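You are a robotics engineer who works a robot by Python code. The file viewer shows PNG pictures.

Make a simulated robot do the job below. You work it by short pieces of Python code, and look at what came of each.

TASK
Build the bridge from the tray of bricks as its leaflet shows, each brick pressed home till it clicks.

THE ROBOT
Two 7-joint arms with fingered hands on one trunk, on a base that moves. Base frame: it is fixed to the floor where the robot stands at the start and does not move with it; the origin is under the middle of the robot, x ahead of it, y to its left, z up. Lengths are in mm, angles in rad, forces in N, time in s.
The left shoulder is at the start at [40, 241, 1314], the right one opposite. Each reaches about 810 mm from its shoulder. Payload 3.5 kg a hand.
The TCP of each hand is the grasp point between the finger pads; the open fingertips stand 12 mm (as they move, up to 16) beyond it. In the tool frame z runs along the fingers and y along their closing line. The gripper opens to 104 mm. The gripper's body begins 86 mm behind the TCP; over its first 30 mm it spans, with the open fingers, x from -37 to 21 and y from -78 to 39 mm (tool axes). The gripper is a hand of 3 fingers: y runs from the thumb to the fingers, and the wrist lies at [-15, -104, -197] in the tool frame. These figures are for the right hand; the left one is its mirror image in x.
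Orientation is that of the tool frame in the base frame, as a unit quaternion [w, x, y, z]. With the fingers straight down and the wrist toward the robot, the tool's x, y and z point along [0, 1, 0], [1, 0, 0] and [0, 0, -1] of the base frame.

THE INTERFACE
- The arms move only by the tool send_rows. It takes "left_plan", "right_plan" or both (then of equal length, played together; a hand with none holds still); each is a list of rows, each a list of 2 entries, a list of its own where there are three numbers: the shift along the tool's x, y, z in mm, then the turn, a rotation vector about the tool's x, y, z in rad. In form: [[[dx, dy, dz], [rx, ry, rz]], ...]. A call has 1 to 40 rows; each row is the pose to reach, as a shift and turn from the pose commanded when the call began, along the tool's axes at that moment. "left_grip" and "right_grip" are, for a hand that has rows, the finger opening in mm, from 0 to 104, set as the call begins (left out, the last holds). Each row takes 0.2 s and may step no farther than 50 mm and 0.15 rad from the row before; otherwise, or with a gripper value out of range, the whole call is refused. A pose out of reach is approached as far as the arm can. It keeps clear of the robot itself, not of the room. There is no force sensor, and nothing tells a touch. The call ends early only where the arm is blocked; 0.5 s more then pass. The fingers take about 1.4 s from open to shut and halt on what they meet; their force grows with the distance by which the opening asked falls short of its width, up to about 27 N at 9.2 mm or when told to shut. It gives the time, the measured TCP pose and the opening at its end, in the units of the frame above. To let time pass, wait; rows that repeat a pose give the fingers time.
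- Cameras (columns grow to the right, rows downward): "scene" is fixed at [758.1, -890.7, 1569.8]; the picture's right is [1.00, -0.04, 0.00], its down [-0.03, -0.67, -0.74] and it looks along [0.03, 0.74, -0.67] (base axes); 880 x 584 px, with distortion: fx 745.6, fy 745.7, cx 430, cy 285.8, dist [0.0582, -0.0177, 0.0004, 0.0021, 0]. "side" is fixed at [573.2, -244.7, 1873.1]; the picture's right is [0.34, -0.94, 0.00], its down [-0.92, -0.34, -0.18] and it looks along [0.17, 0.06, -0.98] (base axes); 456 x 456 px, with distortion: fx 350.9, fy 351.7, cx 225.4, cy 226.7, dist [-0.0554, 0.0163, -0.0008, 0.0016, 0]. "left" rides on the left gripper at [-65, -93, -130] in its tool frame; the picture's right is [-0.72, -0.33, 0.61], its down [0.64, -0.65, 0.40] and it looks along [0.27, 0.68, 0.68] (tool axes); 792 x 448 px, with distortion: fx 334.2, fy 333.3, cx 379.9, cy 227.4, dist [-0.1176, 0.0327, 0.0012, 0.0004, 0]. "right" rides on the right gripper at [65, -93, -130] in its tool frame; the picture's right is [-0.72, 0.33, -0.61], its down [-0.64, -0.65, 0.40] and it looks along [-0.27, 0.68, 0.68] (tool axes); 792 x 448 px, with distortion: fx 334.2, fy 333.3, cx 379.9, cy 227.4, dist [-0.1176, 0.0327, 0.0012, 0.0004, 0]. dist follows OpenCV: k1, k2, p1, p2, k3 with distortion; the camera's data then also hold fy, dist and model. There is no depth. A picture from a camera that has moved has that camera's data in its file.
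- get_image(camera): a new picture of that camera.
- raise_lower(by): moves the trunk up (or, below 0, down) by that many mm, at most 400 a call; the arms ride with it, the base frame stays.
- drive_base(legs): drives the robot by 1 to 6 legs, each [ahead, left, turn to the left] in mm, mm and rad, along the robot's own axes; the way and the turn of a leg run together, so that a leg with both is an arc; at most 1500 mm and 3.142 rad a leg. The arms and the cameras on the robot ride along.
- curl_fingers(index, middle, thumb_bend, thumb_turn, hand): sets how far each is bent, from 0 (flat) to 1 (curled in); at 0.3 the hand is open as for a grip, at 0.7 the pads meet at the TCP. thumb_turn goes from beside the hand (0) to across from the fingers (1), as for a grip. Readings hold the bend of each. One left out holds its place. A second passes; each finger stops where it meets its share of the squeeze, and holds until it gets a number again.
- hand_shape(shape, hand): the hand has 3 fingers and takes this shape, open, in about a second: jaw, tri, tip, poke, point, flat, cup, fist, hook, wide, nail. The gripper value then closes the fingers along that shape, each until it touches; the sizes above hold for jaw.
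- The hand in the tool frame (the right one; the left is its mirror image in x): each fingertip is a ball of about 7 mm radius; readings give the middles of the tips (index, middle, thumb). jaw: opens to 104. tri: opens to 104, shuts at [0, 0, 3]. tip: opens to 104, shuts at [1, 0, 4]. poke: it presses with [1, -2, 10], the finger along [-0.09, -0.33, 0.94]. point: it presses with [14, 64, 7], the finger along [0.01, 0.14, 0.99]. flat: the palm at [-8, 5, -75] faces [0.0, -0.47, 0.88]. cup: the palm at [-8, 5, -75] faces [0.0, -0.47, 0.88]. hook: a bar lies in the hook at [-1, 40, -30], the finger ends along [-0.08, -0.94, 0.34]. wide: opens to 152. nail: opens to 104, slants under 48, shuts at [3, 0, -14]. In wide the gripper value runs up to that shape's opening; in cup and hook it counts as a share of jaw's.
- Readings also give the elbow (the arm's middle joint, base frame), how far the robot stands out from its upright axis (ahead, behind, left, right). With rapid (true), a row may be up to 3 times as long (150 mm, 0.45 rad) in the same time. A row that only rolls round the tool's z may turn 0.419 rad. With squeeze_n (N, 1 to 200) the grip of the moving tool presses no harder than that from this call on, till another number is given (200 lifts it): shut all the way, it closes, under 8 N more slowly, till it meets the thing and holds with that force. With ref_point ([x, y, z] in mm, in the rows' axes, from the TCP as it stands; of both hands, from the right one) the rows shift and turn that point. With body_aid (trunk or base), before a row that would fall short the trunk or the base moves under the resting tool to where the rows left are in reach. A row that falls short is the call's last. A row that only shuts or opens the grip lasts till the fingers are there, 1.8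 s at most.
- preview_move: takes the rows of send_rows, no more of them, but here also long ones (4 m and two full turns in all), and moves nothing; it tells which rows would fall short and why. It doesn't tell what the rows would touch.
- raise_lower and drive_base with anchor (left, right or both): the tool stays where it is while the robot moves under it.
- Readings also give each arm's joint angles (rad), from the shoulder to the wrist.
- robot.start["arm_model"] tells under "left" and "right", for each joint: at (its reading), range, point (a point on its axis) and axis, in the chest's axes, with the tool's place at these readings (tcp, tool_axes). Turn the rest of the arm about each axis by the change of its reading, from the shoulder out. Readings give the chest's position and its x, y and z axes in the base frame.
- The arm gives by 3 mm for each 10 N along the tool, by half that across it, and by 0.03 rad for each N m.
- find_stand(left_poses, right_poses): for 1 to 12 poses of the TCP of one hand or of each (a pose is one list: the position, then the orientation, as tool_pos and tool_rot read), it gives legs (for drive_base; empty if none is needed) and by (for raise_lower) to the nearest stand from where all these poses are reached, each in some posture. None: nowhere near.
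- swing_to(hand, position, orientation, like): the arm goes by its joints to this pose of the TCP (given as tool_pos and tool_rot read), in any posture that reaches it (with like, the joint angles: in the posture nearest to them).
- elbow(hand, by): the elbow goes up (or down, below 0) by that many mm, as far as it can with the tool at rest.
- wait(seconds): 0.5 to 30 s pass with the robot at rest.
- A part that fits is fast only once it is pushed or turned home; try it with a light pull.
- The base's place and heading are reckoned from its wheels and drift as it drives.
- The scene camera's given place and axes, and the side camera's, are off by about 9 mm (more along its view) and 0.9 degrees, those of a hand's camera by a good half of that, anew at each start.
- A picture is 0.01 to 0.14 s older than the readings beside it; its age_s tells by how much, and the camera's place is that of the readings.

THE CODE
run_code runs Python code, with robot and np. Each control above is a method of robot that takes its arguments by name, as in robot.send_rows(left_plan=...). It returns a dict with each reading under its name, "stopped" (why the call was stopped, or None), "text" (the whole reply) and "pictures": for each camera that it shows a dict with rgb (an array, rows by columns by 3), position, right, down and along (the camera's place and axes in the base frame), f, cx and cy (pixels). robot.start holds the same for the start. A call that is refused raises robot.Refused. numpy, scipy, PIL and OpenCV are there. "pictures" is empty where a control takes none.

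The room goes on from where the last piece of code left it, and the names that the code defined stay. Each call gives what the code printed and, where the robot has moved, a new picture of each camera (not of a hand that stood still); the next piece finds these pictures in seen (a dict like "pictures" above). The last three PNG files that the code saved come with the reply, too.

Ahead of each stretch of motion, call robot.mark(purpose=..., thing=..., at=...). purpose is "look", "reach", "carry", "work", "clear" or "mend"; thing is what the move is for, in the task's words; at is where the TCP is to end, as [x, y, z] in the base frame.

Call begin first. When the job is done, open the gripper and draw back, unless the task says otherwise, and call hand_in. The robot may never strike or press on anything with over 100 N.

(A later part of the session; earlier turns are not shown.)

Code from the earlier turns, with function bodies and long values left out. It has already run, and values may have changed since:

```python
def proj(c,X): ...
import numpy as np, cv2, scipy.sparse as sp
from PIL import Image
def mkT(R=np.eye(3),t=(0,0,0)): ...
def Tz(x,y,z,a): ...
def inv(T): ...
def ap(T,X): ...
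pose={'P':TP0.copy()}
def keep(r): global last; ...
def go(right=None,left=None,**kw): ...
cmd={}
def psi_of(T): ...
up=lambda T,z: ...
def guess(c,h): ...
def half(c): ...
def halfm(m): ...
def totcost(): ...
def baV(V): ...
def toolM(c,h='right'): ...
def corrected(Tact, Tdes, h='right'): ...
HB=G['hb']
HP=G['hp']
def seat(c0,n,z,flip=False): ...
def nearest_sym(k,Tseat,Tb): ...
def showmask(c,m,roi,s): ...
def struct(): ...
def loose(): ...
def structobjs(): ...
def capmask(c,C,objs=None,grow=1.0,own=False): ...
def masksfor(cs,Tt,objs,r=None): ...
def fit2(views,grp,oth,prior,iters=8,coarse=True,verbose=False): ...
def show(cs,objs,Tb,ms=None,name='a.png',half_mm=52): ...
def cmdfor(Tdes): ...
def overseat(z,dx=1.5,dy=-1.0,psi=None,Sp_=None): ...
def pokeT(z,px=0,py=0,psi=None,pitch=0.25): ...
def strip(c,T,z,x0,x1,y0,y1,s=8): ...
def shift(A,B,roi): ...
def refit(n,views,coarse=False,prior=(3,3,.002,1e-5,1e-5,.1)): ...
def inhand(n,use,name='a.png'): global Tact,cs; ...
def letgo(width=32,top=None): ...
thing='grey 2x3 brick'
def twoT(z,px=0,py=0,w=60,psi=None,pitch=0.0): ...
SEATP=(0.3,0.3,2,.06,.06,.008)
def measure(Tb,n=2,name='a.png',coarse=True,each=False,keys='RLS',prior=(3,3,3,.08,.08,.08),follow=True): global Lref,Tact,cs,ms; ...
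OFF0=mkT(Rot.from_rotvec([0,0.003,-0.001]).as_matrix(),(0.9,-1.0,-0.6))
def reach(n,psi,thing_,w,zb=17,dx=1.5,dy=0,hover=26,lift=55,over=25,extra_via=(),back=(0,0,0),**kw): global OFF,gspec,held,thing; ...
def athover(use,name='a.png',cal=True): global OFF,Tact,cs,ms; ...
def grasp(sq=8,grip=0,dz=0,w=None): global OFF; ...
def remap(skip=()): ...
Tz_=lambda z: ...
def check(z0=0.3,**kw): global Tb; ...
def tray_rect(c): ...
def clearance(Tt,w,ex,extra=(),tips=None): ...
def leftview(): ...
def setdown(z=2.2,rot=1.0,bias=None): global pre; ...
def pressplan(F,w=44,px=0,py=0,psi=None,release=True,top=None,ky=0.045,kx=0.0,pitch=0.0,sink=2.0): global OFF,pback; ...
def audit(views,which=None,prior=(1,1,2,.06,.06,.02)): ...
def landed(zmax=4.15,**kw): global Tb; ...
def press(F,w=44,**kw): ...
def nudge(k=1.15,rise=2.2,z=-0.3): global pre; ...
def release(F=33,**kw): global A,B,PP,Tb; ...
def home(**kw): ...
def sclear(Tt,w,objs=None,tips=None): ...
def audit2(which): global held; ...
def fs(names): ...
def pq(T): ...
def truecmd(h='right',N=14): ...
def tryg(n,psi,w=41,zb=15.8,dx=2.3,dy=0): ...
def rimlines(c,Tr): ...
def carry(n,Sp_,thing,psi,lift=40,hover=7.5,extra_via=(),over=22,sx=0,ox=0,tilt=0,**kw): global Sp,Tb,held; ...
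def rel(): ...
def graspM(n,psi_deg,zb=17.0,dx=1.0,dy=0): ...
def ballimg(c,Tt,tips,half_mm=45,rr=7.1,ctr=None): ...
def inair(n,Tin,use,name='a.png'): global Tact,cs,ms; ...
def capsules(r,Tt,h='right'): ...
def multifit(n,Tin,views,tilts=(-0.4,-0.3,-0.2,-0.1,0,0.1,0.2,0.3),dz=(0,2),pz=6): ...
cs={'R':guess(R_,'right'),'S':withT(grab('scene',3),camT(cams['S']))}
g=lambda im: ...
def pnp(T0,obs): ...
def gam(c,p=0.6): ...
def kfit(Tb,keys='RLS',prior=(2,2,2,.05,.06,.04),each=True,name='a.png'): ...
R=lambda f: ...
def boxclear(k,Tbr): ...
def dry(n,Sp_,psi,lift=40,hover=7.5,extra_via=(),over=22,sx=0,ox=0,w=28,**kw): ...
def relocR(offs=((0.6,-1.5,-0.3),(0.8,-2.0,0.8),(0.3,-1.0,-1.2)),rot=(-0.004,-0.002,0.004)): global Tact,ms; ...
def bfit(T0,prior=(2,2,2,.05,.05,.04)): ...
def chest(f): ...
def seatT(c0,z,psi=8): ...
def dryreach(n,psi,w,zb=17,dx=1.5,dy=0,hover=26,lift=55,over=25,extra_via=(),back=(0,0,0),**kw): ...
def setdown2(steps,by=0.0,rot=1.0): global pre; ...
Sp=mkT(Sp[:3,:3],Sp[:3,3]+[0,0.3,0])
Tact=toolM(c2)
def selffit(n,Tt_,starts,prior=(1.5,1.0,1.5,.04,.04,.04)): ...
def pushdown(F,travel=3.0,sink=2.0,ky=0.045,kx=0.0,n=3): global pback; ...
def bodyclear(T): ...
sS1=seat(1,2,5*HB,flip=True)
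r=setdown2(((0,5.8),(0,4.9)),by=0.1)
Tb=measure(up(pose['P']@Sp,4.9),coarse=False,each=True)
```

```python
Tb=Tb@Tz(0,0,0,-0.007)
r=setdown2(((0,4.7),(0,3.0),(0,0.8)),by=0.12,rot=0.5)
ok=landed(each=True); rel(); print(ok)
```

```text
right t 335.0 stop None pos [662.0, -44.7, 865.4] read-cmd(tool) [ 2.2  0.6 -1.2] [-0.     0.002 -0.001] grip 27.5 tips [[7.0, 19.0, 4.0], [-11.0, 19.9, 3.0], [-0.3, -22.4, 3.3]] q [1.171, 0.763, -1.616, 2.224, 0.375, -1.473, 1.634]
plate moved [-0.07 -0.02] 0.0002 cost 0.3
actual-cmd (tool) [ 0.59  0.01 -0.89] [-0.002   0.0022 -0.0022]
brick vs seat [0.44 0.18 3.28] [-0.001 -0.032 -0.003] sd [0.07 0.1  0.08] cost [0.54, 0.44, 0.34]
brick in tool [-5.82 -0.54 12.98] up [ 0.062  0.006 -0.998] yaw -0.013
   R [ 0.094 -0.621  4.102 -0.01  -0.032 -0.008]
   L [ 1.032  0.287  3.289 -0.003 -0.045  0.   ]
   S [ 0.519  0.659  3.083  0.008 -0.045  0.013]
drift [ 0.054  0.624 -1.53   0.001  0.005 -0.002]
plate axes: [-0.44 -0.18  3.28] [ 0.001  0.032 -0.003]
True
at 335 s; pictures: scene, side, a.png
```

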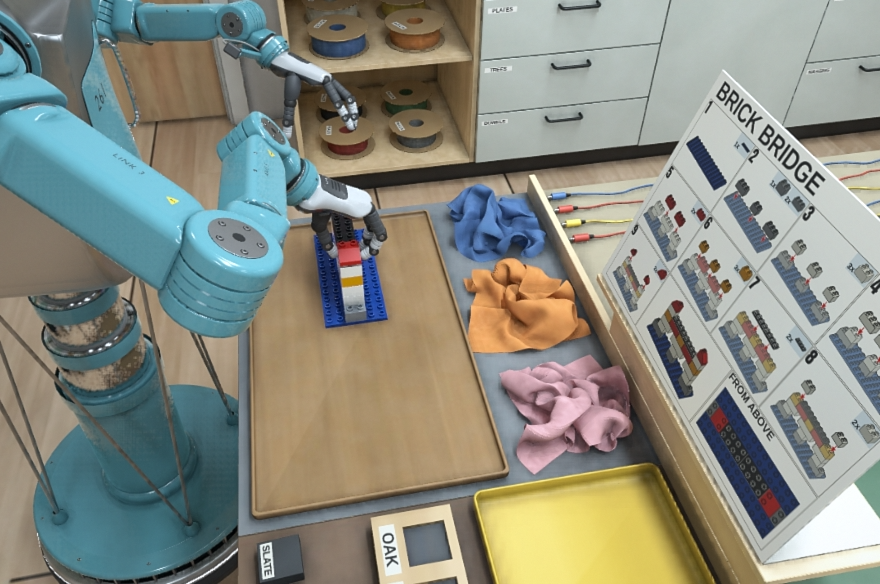

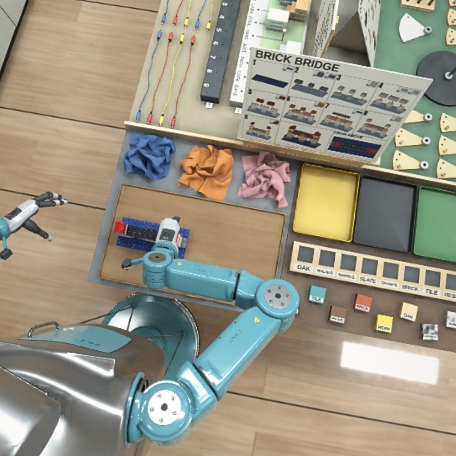

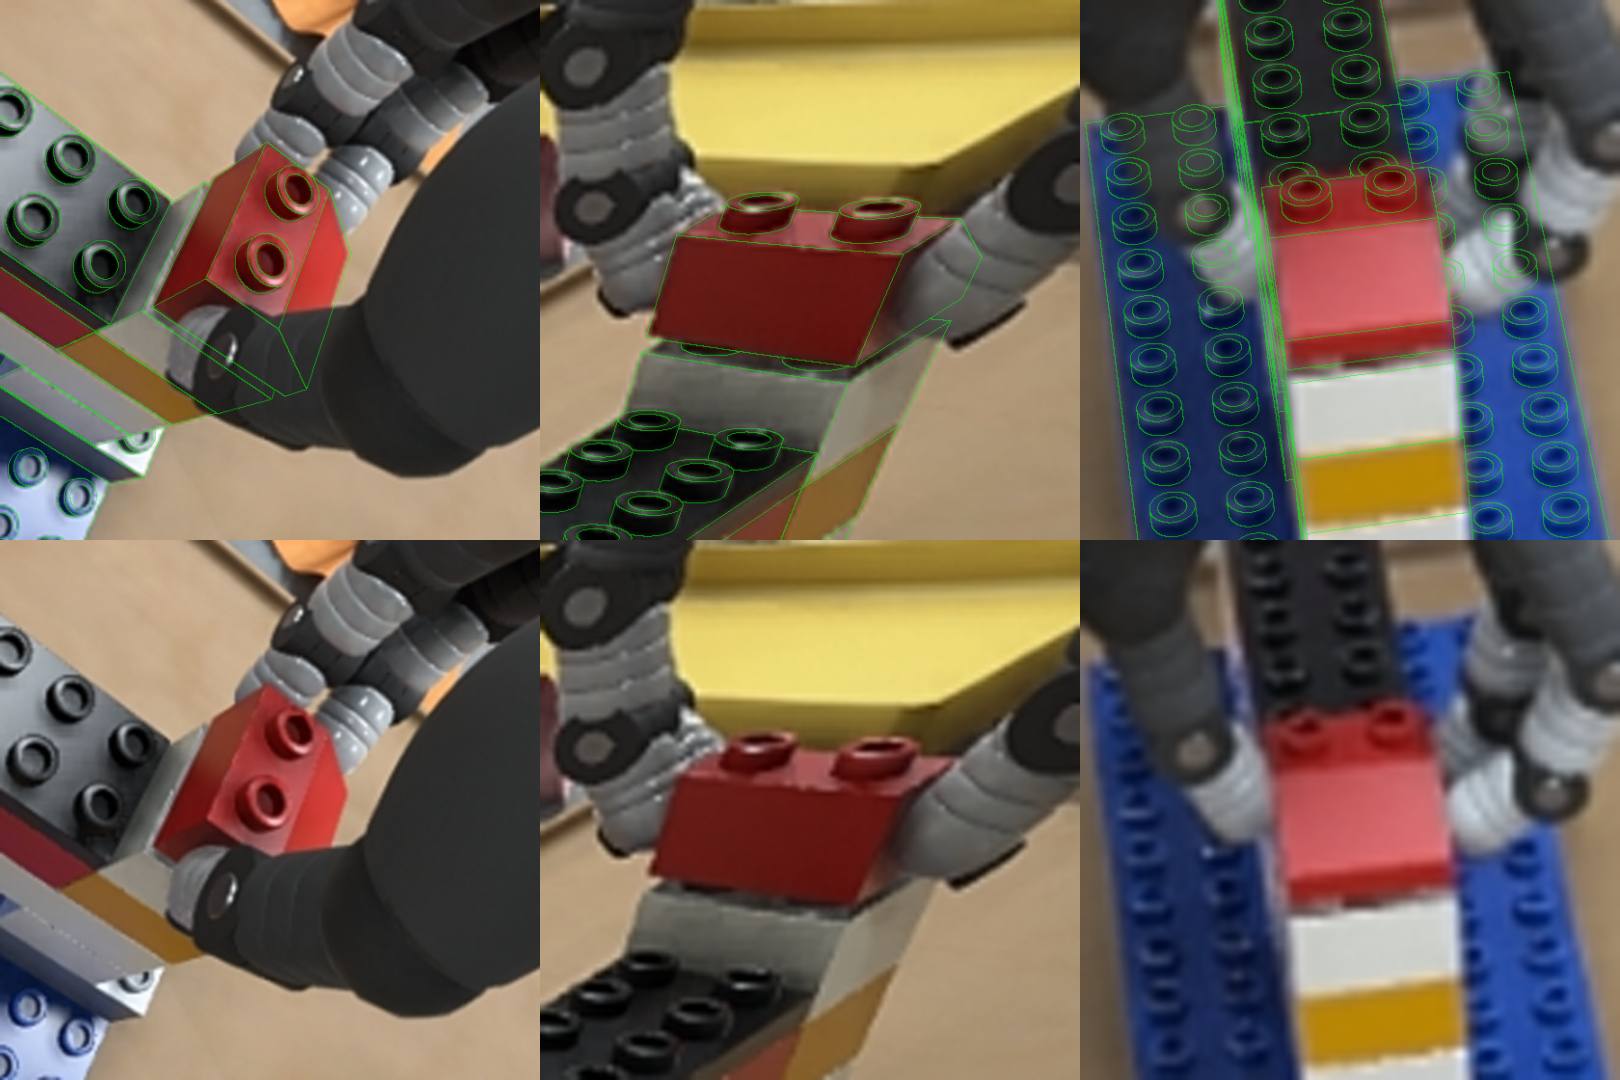

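```python
ok=release(36,px=-3.7,py=-1.0); print(ok); rel()
Ti=inv(Tact)@Tb; print('balls (plate axes)',[(Sp[:3,:3]@ap(inv(Ti),p)).round(1).tolist() for p in np.array(last['right_fingertips'])[:2]])
```

```text
right t 337.0 stop None pos [633.7, -57.6, 887.0] read-cmd(tool) [ 0.3 -0.5  0.9] [-0.002 -0.002  0.005] grip 42.7 tips [[5.6, 28.5, 3.6], [-12.4, 28.3, 3.9], [-0.6, -30.6, 2.8]] q [1.203, 0.78, -1.628, 2.36, 0.398, -1.604, 1.658]
plate moved [-0.02  0.01] 0.0001 cost 0.33
actual-cmd (tool) [-0.39 -0.06  0.23] [-0.0066 -0.0028  0.0059]
brick vs seat [ 0.16 -0.01  2.98] [-0.006 -0.013 -0.002] sd [0.07 0.08 0.08] cost [0.71, 0.56, 0.4]
brick in tool [ 2.25 28.01 36.37] up [ 0.008  0.013 -1.   ] yaw -0.005
True
plate axes: [-0.16  0.01  2.98] [ 0.006  0.013 -0.002]
balls (plate axes) [[3.1, -0.1, 32.8], [-14.9, 0.2, 32.4]]
at 337 s; pictures: scene, right, side, a.png
```

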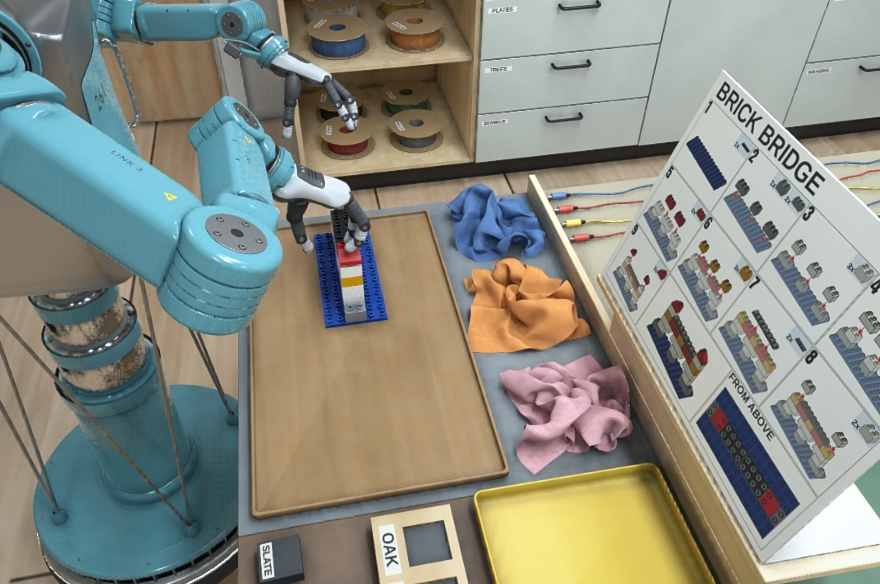

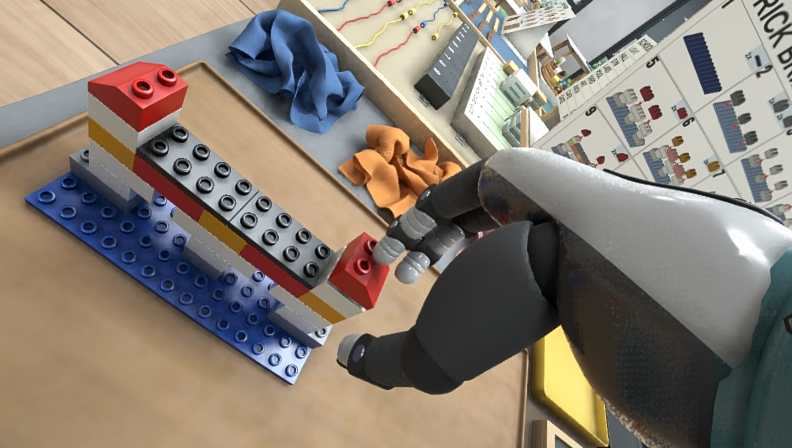

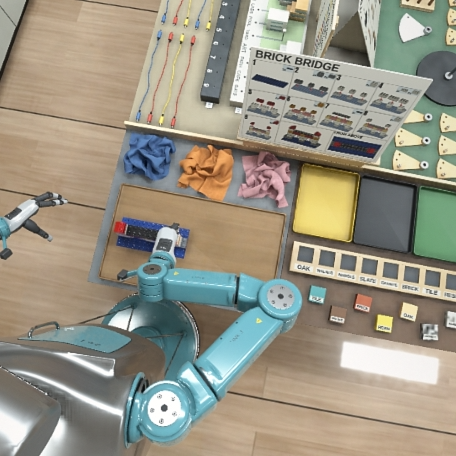

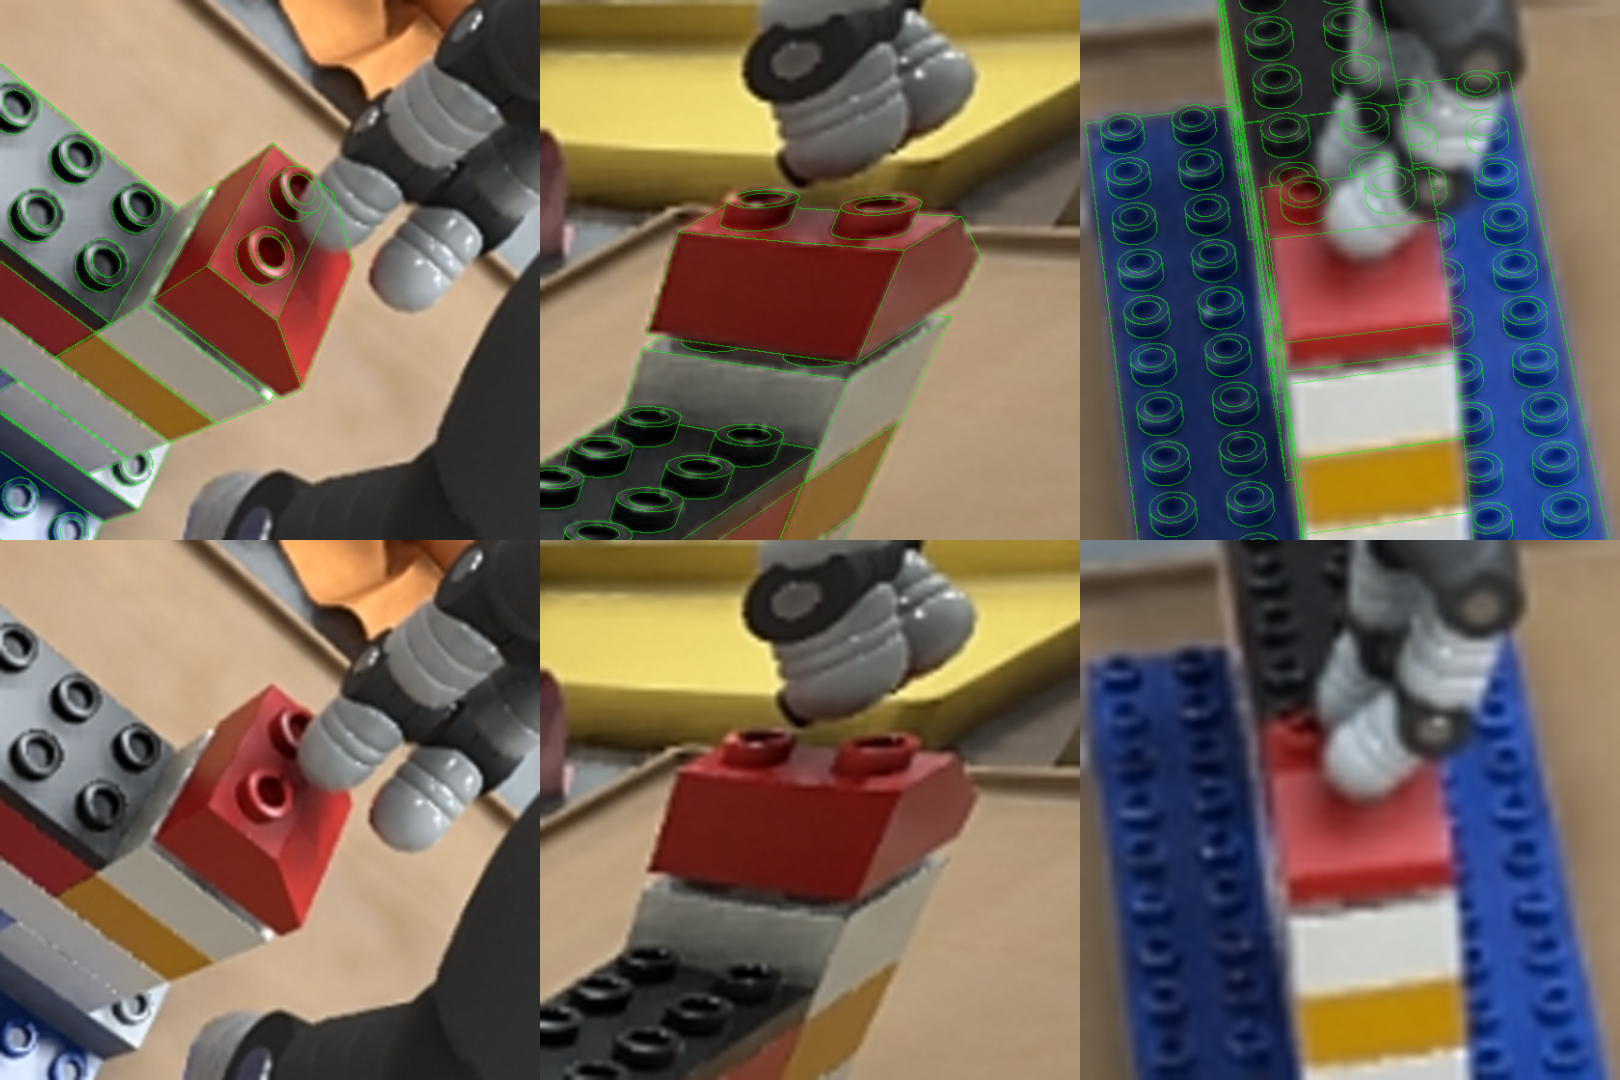

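```python
Tc=cmd['right']@mkT(t=(1.6,0.5,3.2)); F=36; d=3+2+0.31*F; pl=[Tc]
for i in (1,2,3):
    z=d*i/3; f=np.clip((z-2)/(d-2),0,1)*F; pl.append(up(Tc,-z)@mkT(t=(-0.02*f,-0.045*f,0)))
pback=(0.02*F,0.045*F,0); robot.mark(purpose='work',thing=thing,at=up(Tc,-5)[:3,3].round().tolist())
r=go(pl); check()
```

```text
right t 338.2 stop None pos [634.4, -54.3, 877.3] read-cmd(tool) [ 2.6  1.9 -8.8] [-0.029  0.01   0.005] grip 43.7 tips [[5.4, 25.5, 3.0], [-11.3, 28.6, 4.9], [-0.6, -30.6, 2.8]] q [1.169, 0.778, -1.646, 2.346, 0.326, -1.581, 1.67]
plate moved [ 0.01 -0.11] -0.0003 cost 0.34
actual-cmd (tool) [ 1.38  1.68 -9.63] [-0.0325  0.0078  0.005 ]
brick vs seat [ 0.17 -0.03  0.42] [-0.009 -0.041 -0.012] sd [0.07 0.08 0.08] cost [0.51, 0.56, 0.36]
brick in tool [-0.79 26.77 30.12] up [ 0.046  0.042 -0.998] yaw 0.005
balls in plate axes [[4.9, 2.4, 27.3], [-11.7, -0.9, 24.8]]
at 338 s; pictures: scene, right, side, a.png
```

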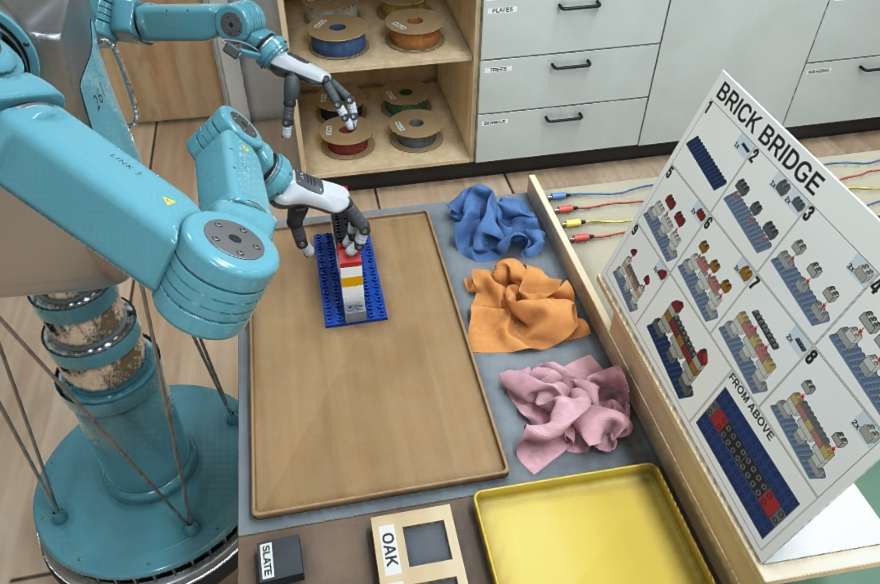

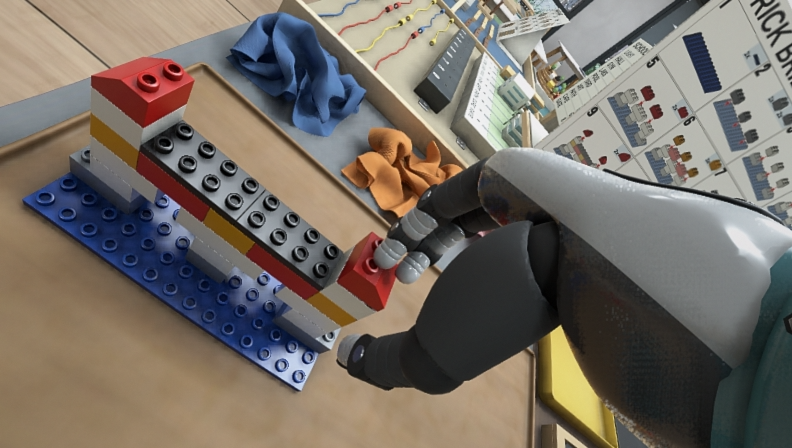

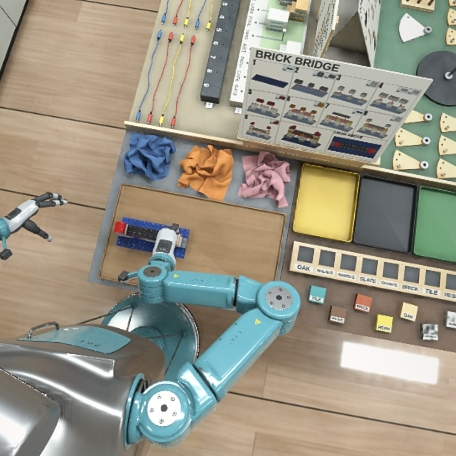

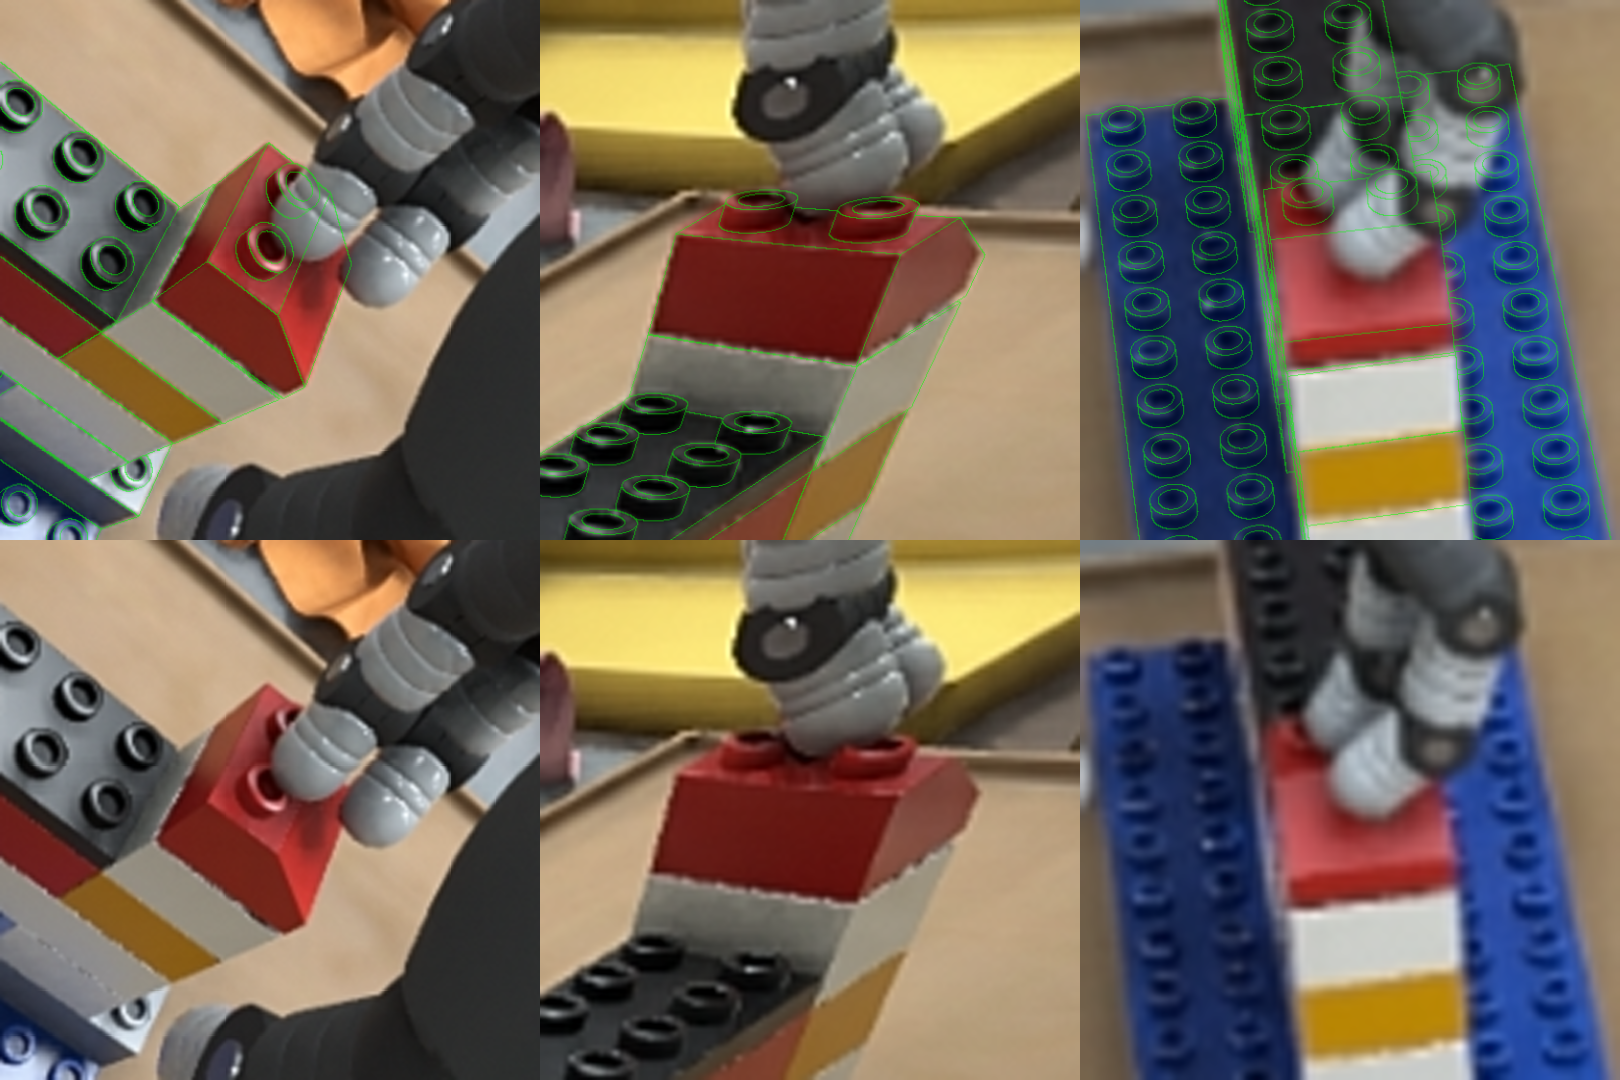

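```python
T0=cmd['right'].copy()
r=go([up(T0,-2.5)@mkT(t=(-0.4,-0.15,0)),up(T0,-4.8)@mkT(t=(-0.8,-0.3,0))]); pback=(1.3,1.9,0)
check()
```

```text
right t 339.2 stop None pos [634.0, -56.8, 877.6] read-cmd(tool) [  1.    1.4 -13.9] [-0.04   0.012  0.002] grip 43.4 tips [[6.5, 27.7, 2.8], [-11.3, 28.6, 4.9], [-0.6, -30.6, 2.8]] q [1.161, 0.784, -1.648, 2.349, 0.305, -1.578, 1.676]
plate moved [-0.38 -0.13] 0.0008 cost 0.34
actual-cmd (tool) [  0.83   1.42 -13.88] [-0.0478  0.0127  0.0061]
brick vs seat [-0.01  0.11  0.08] [-0.002 -0.011 -0.007] sd [0.06 0.08 0.08] cost [0.47, 0.55, 0.42]
brick in tool [ 0.23 27.22 30.38] up [ 0.021  0.05  -0.999] yaw -0.001
balls in plate axes [[5.7, 0.9, 27.7], [-12.1, -0.1, 25.3]]
at 339 s; pictures: scene, side, a.png
```

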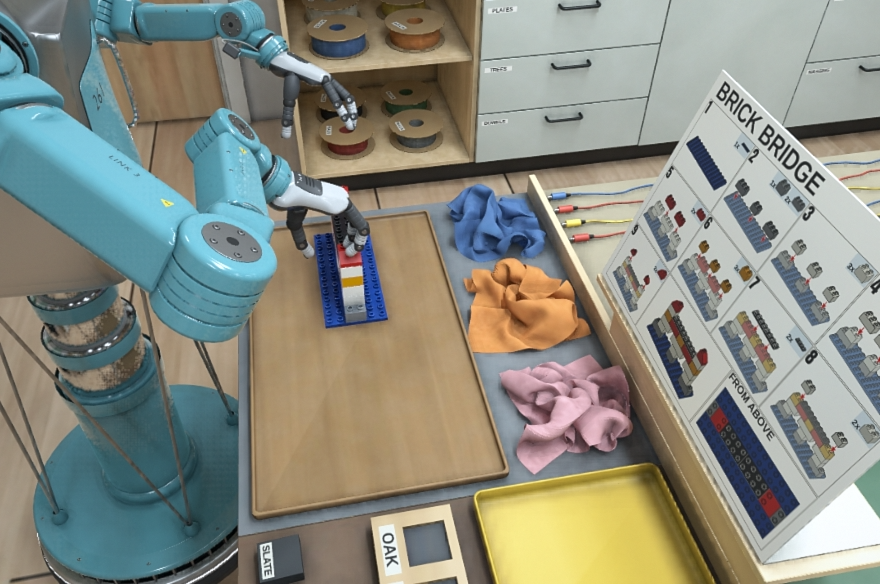

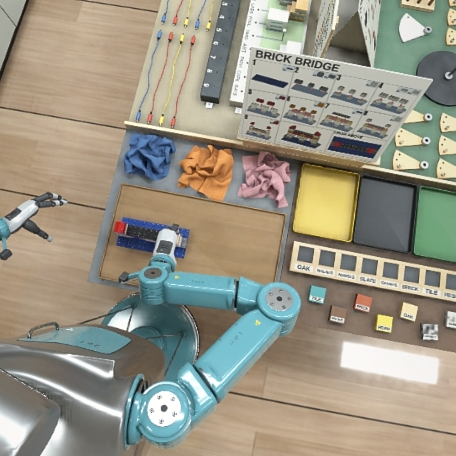

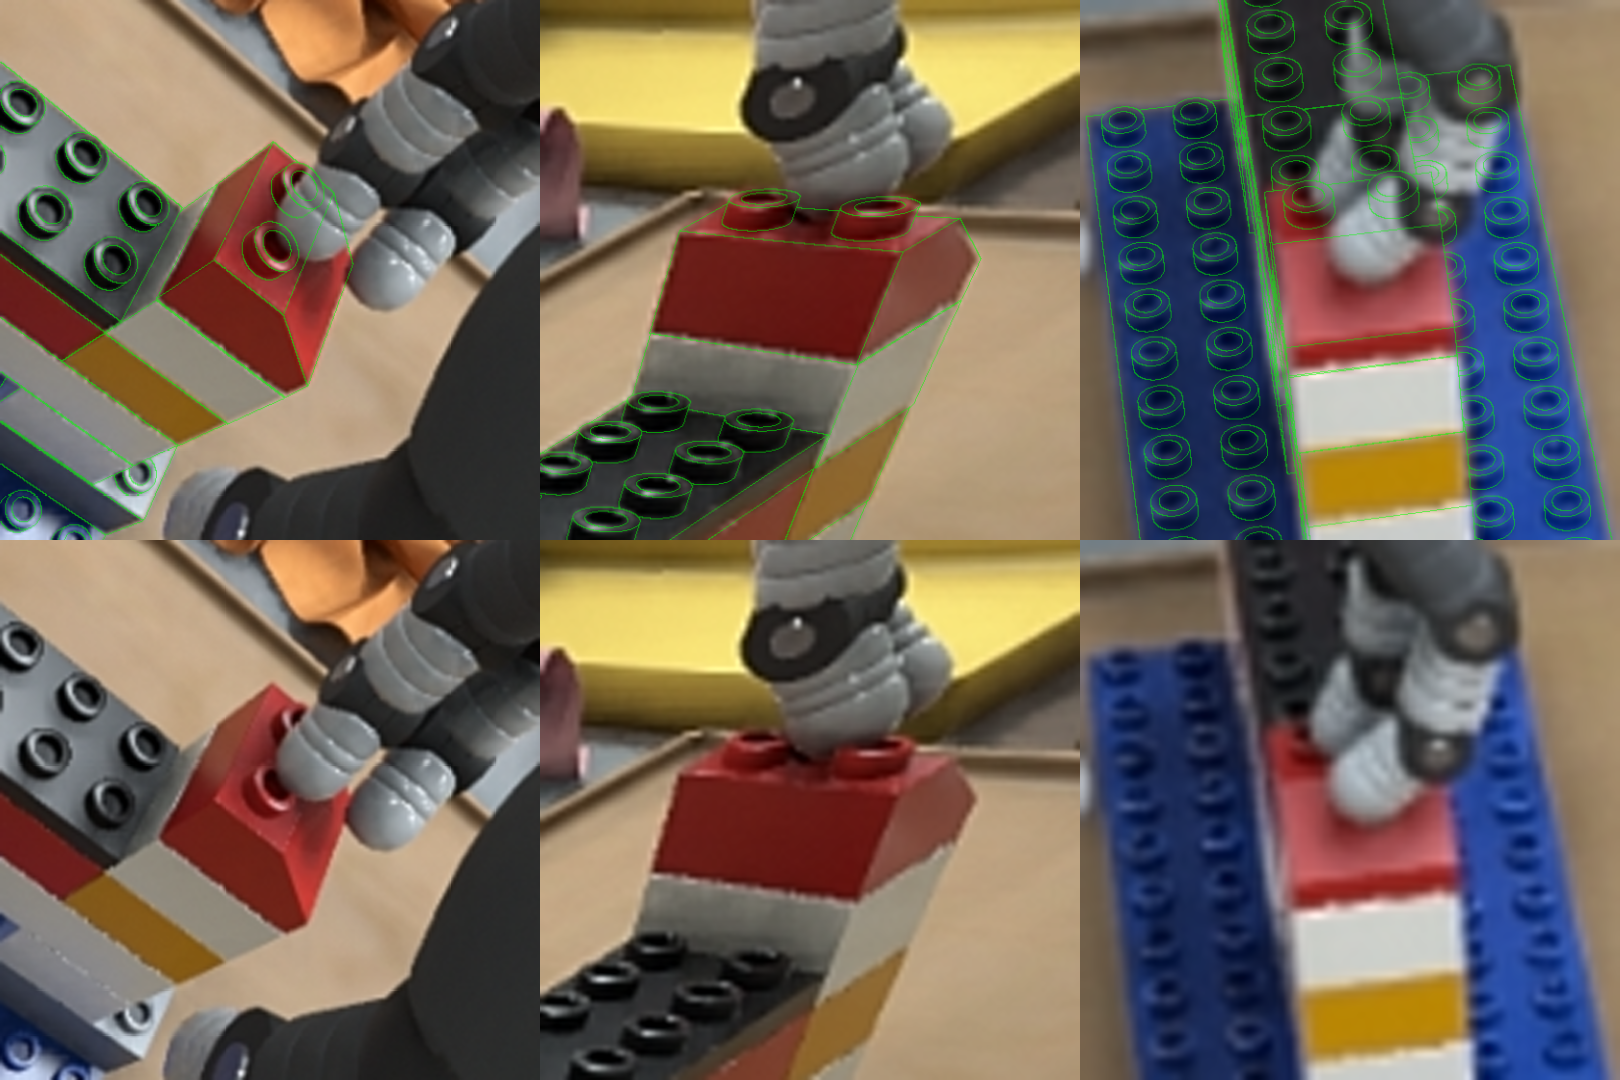

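```python
for i in range(2):
    Tb=measure(up(pose['P']@Sp,0.0),n=4,coarse=False,prior=SEATP,each=(i==1))
audit2(['S2','K1','K2'])
def sidestrip(c,side,x0,x1,z0,z1,s=10):
    O=ap(pose['P'],(x0,side*15.9,z1)); U=pose['P'][:3,0]; Vv=-pose['P'][:3,2]
    xs=np.arange(int((x1-x0)*s))/s; zs=np.arange(int((z1-z0)*s))/s
    X=O+xs[None,:,None]*U+zs[:,None,None]*Vv; uv=proj(c,X.reshape(-1,3)).reshape(len(zs),len(xs),2).astype(np.float32)
    return cv2.remap(c['rgb'],uv[...,0],uv[...,1],cv2.INTER_CUBIC)
im=sidestrip(cs['R'],1,-118,118,0,130,s=7)
for k in range(0,7):
    y=int((130-HP-k*HB)*7); im[y,0:30]=(0,255,0); im[y,-30:]=(0,255,0)
Image.fromarray(im[:,::-1]).save('b.png')
```

```text
plate moved [ 0.15 -0.01] -0.0 cost 0.36
actual-cmd (tool) [  0.98   1.43 -13.87] [-0.0478  0.0127  0.0062]
brick vs seat [0.   0.12 0.05] [-0.003 -0.01  -0.008] sd [0.06 0.08 0.08] cost [0.47, 0.55, 0.42]
brick in tool [ 0.22 27.22 30.4 ] up [ 0.02   0.05  -0.999] yaw -0.001
plate moved [0.   0.01] 0.0001 cost 0.36
actual-cmd (tool) [  0.99   1.43 -13.87] [-0.0478  0.0127  0.0061]
brick vs seat [0.   0.12 0.05] [-0.003 -0.01  -0.008] sd [0.06 0.08 0.08] cost [0.48, 0.57, 0.41]
brick in tool [ 0.22 27.22 30.4 ] up [ 0.02   0.05  -0.999] yaw -0.001
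   R [ 0.217  0.409 -0.794 -0.015 -0.011 -0.011]
   L [ 0.189  0.268 -0.256 -0.006 -0.007  0.003]
   S [-0.028  0.459  0.42  -0.005 -0.001 -0.003]
  S2 xyz [ 0.05  0.01 -0.01] rot [-0.006 -0.004  0.001] sd [0.024 0.002 0.002] [0.5, 0.49, 0.55]
  K1 xyz [ 0.05 -0.06 -0.05] rot [-0.     0.001  0.001] sd [0.028 0.002 0.001] [0.54, 0.25, 0.24]
  K2 xyz [-0.07  0.   -0.05] rot [ 0.003 -0.001 -0.002] sd [0.037 0.002 0.002] [0.48, 0.3, 0.11]
at 339 s; pictures: a.png, b.png
```

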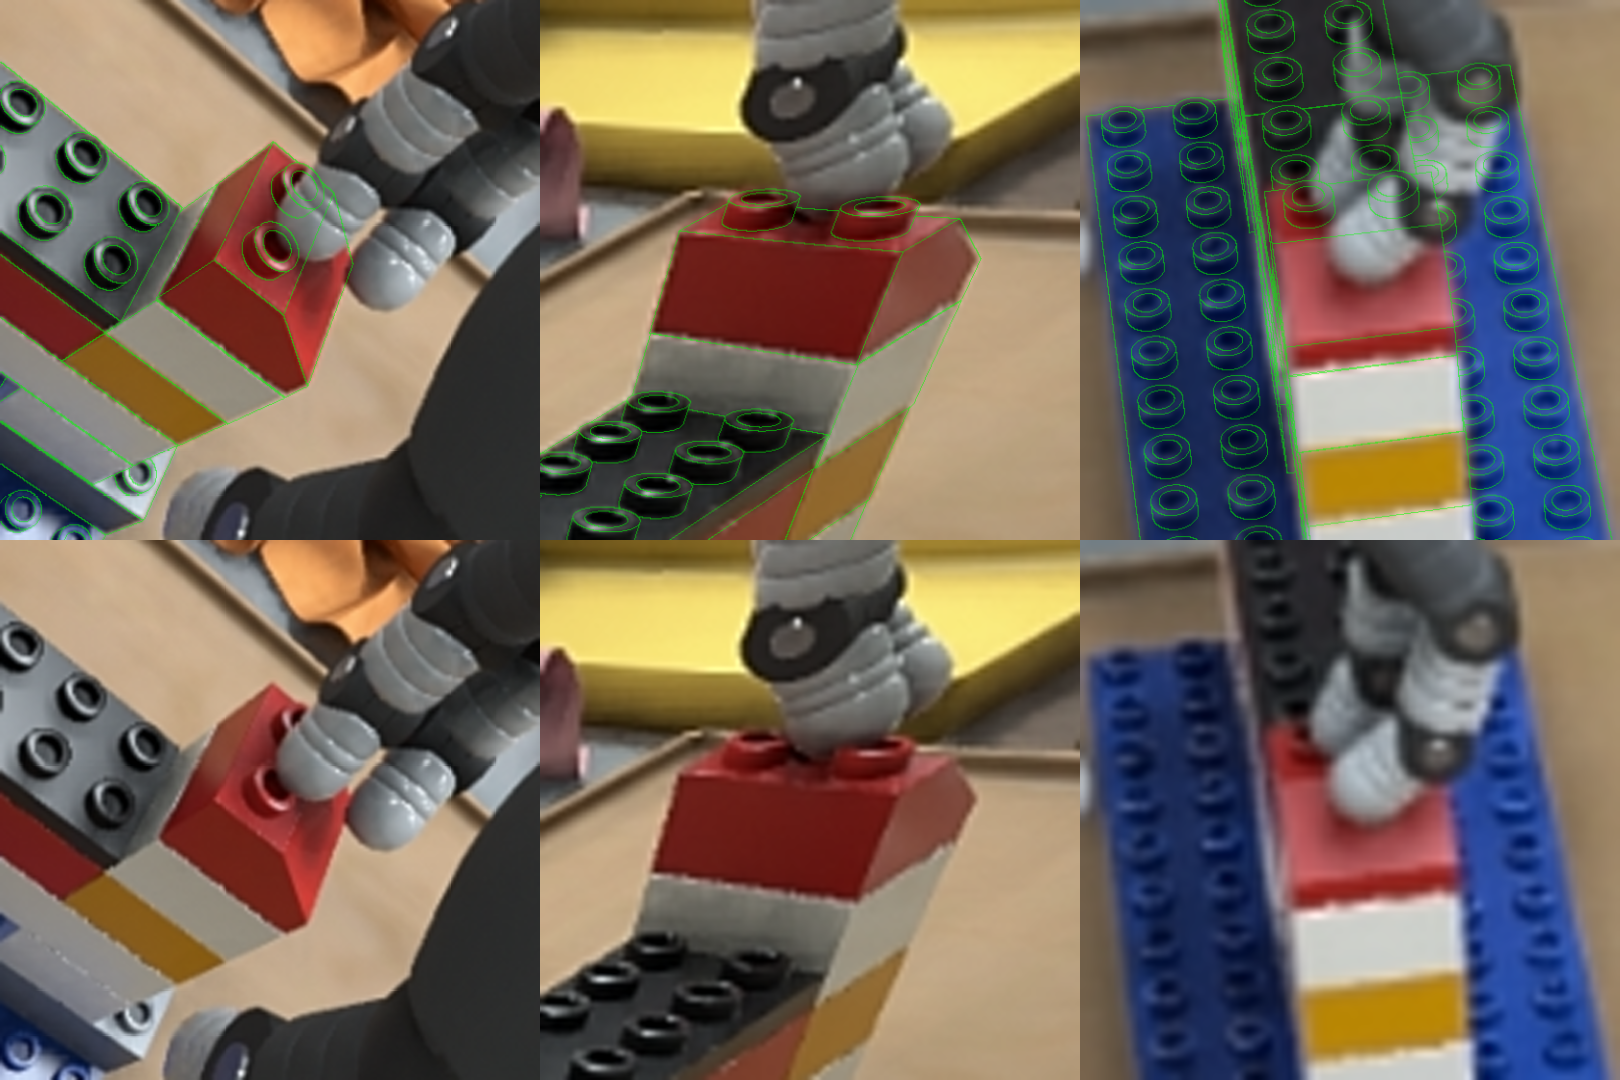

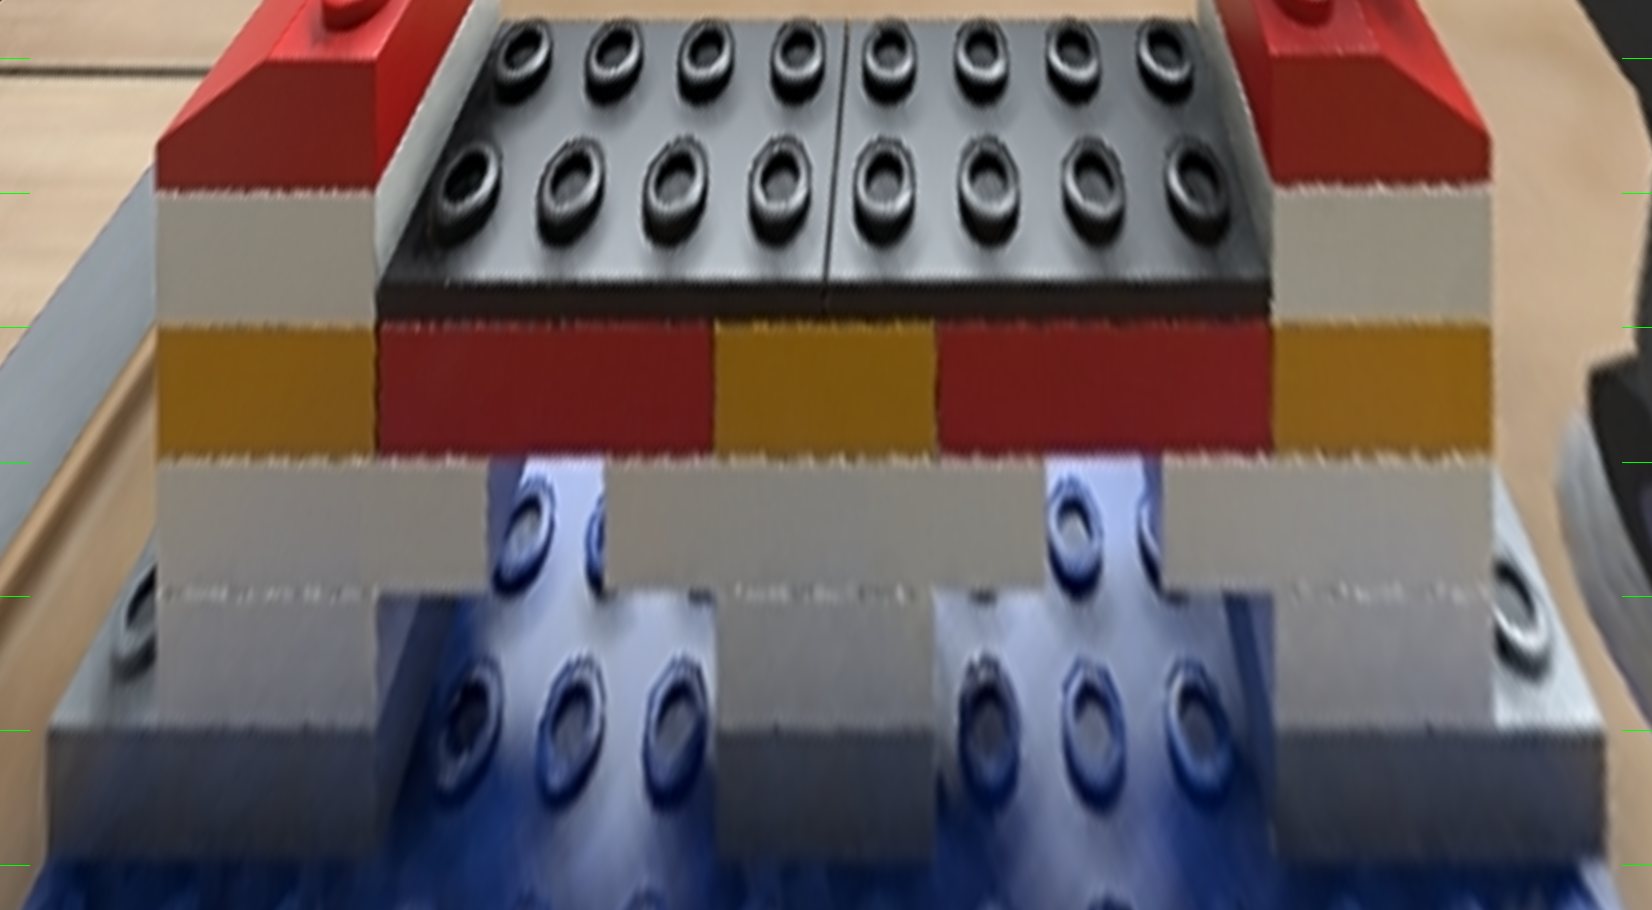

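```python
T0=cmd['right'].copy()
r=go([up(T0,-3.0)@mkT(t=(-0.6,-0.25,0))]); pback=(1.9,2.2,0)
Tb=measure(up(pose['P']@Sp,0.0),n=4,coarse=False,prior=SEATP,each=True)
```

```text
right t 339.8 stop None pos [633.7, -56.6, 877.7] read-cmd(tool) [  1.8   1.4 -17. ] [-0.048  0.018  0.005] grip 43.0 tips [[6.2, 27.2, 4.0], [-11.3, 28.6, 4.9], [-0.6, -30.6, 2.8]] q [1.155, 0.784, -1.649, 2.351, 0.293, -1.578, 1.679]
plate moved [ 0.1  -0.12] 0.0007 cost 0.35
actual-cmd (tool) [  1.72   1.16 -17.04] [-0.0548  0.0154  0.0062]
brick vs seat [-0.03  0.21 -0.03] [ 0.001 -0.009 -0.007] sd [0.06 0.08 0.08] cost [0.46, 0.6, 0.47]
brick in tool [ 0.13 27.79 30.88] up [ 0.022  0.053 -0.998] yaw -0.003
   R [ 0.182  0.477 -0.963 -0.011 -0.008 -0.012]
   L [ 0.177  0.312 -0.227 -0.012 -0.007  0.004]
   S [-0.054  0.527  0.399 -0.004  0.009 -0.002]
at 340 s; pictures: scene, side, a.png
```

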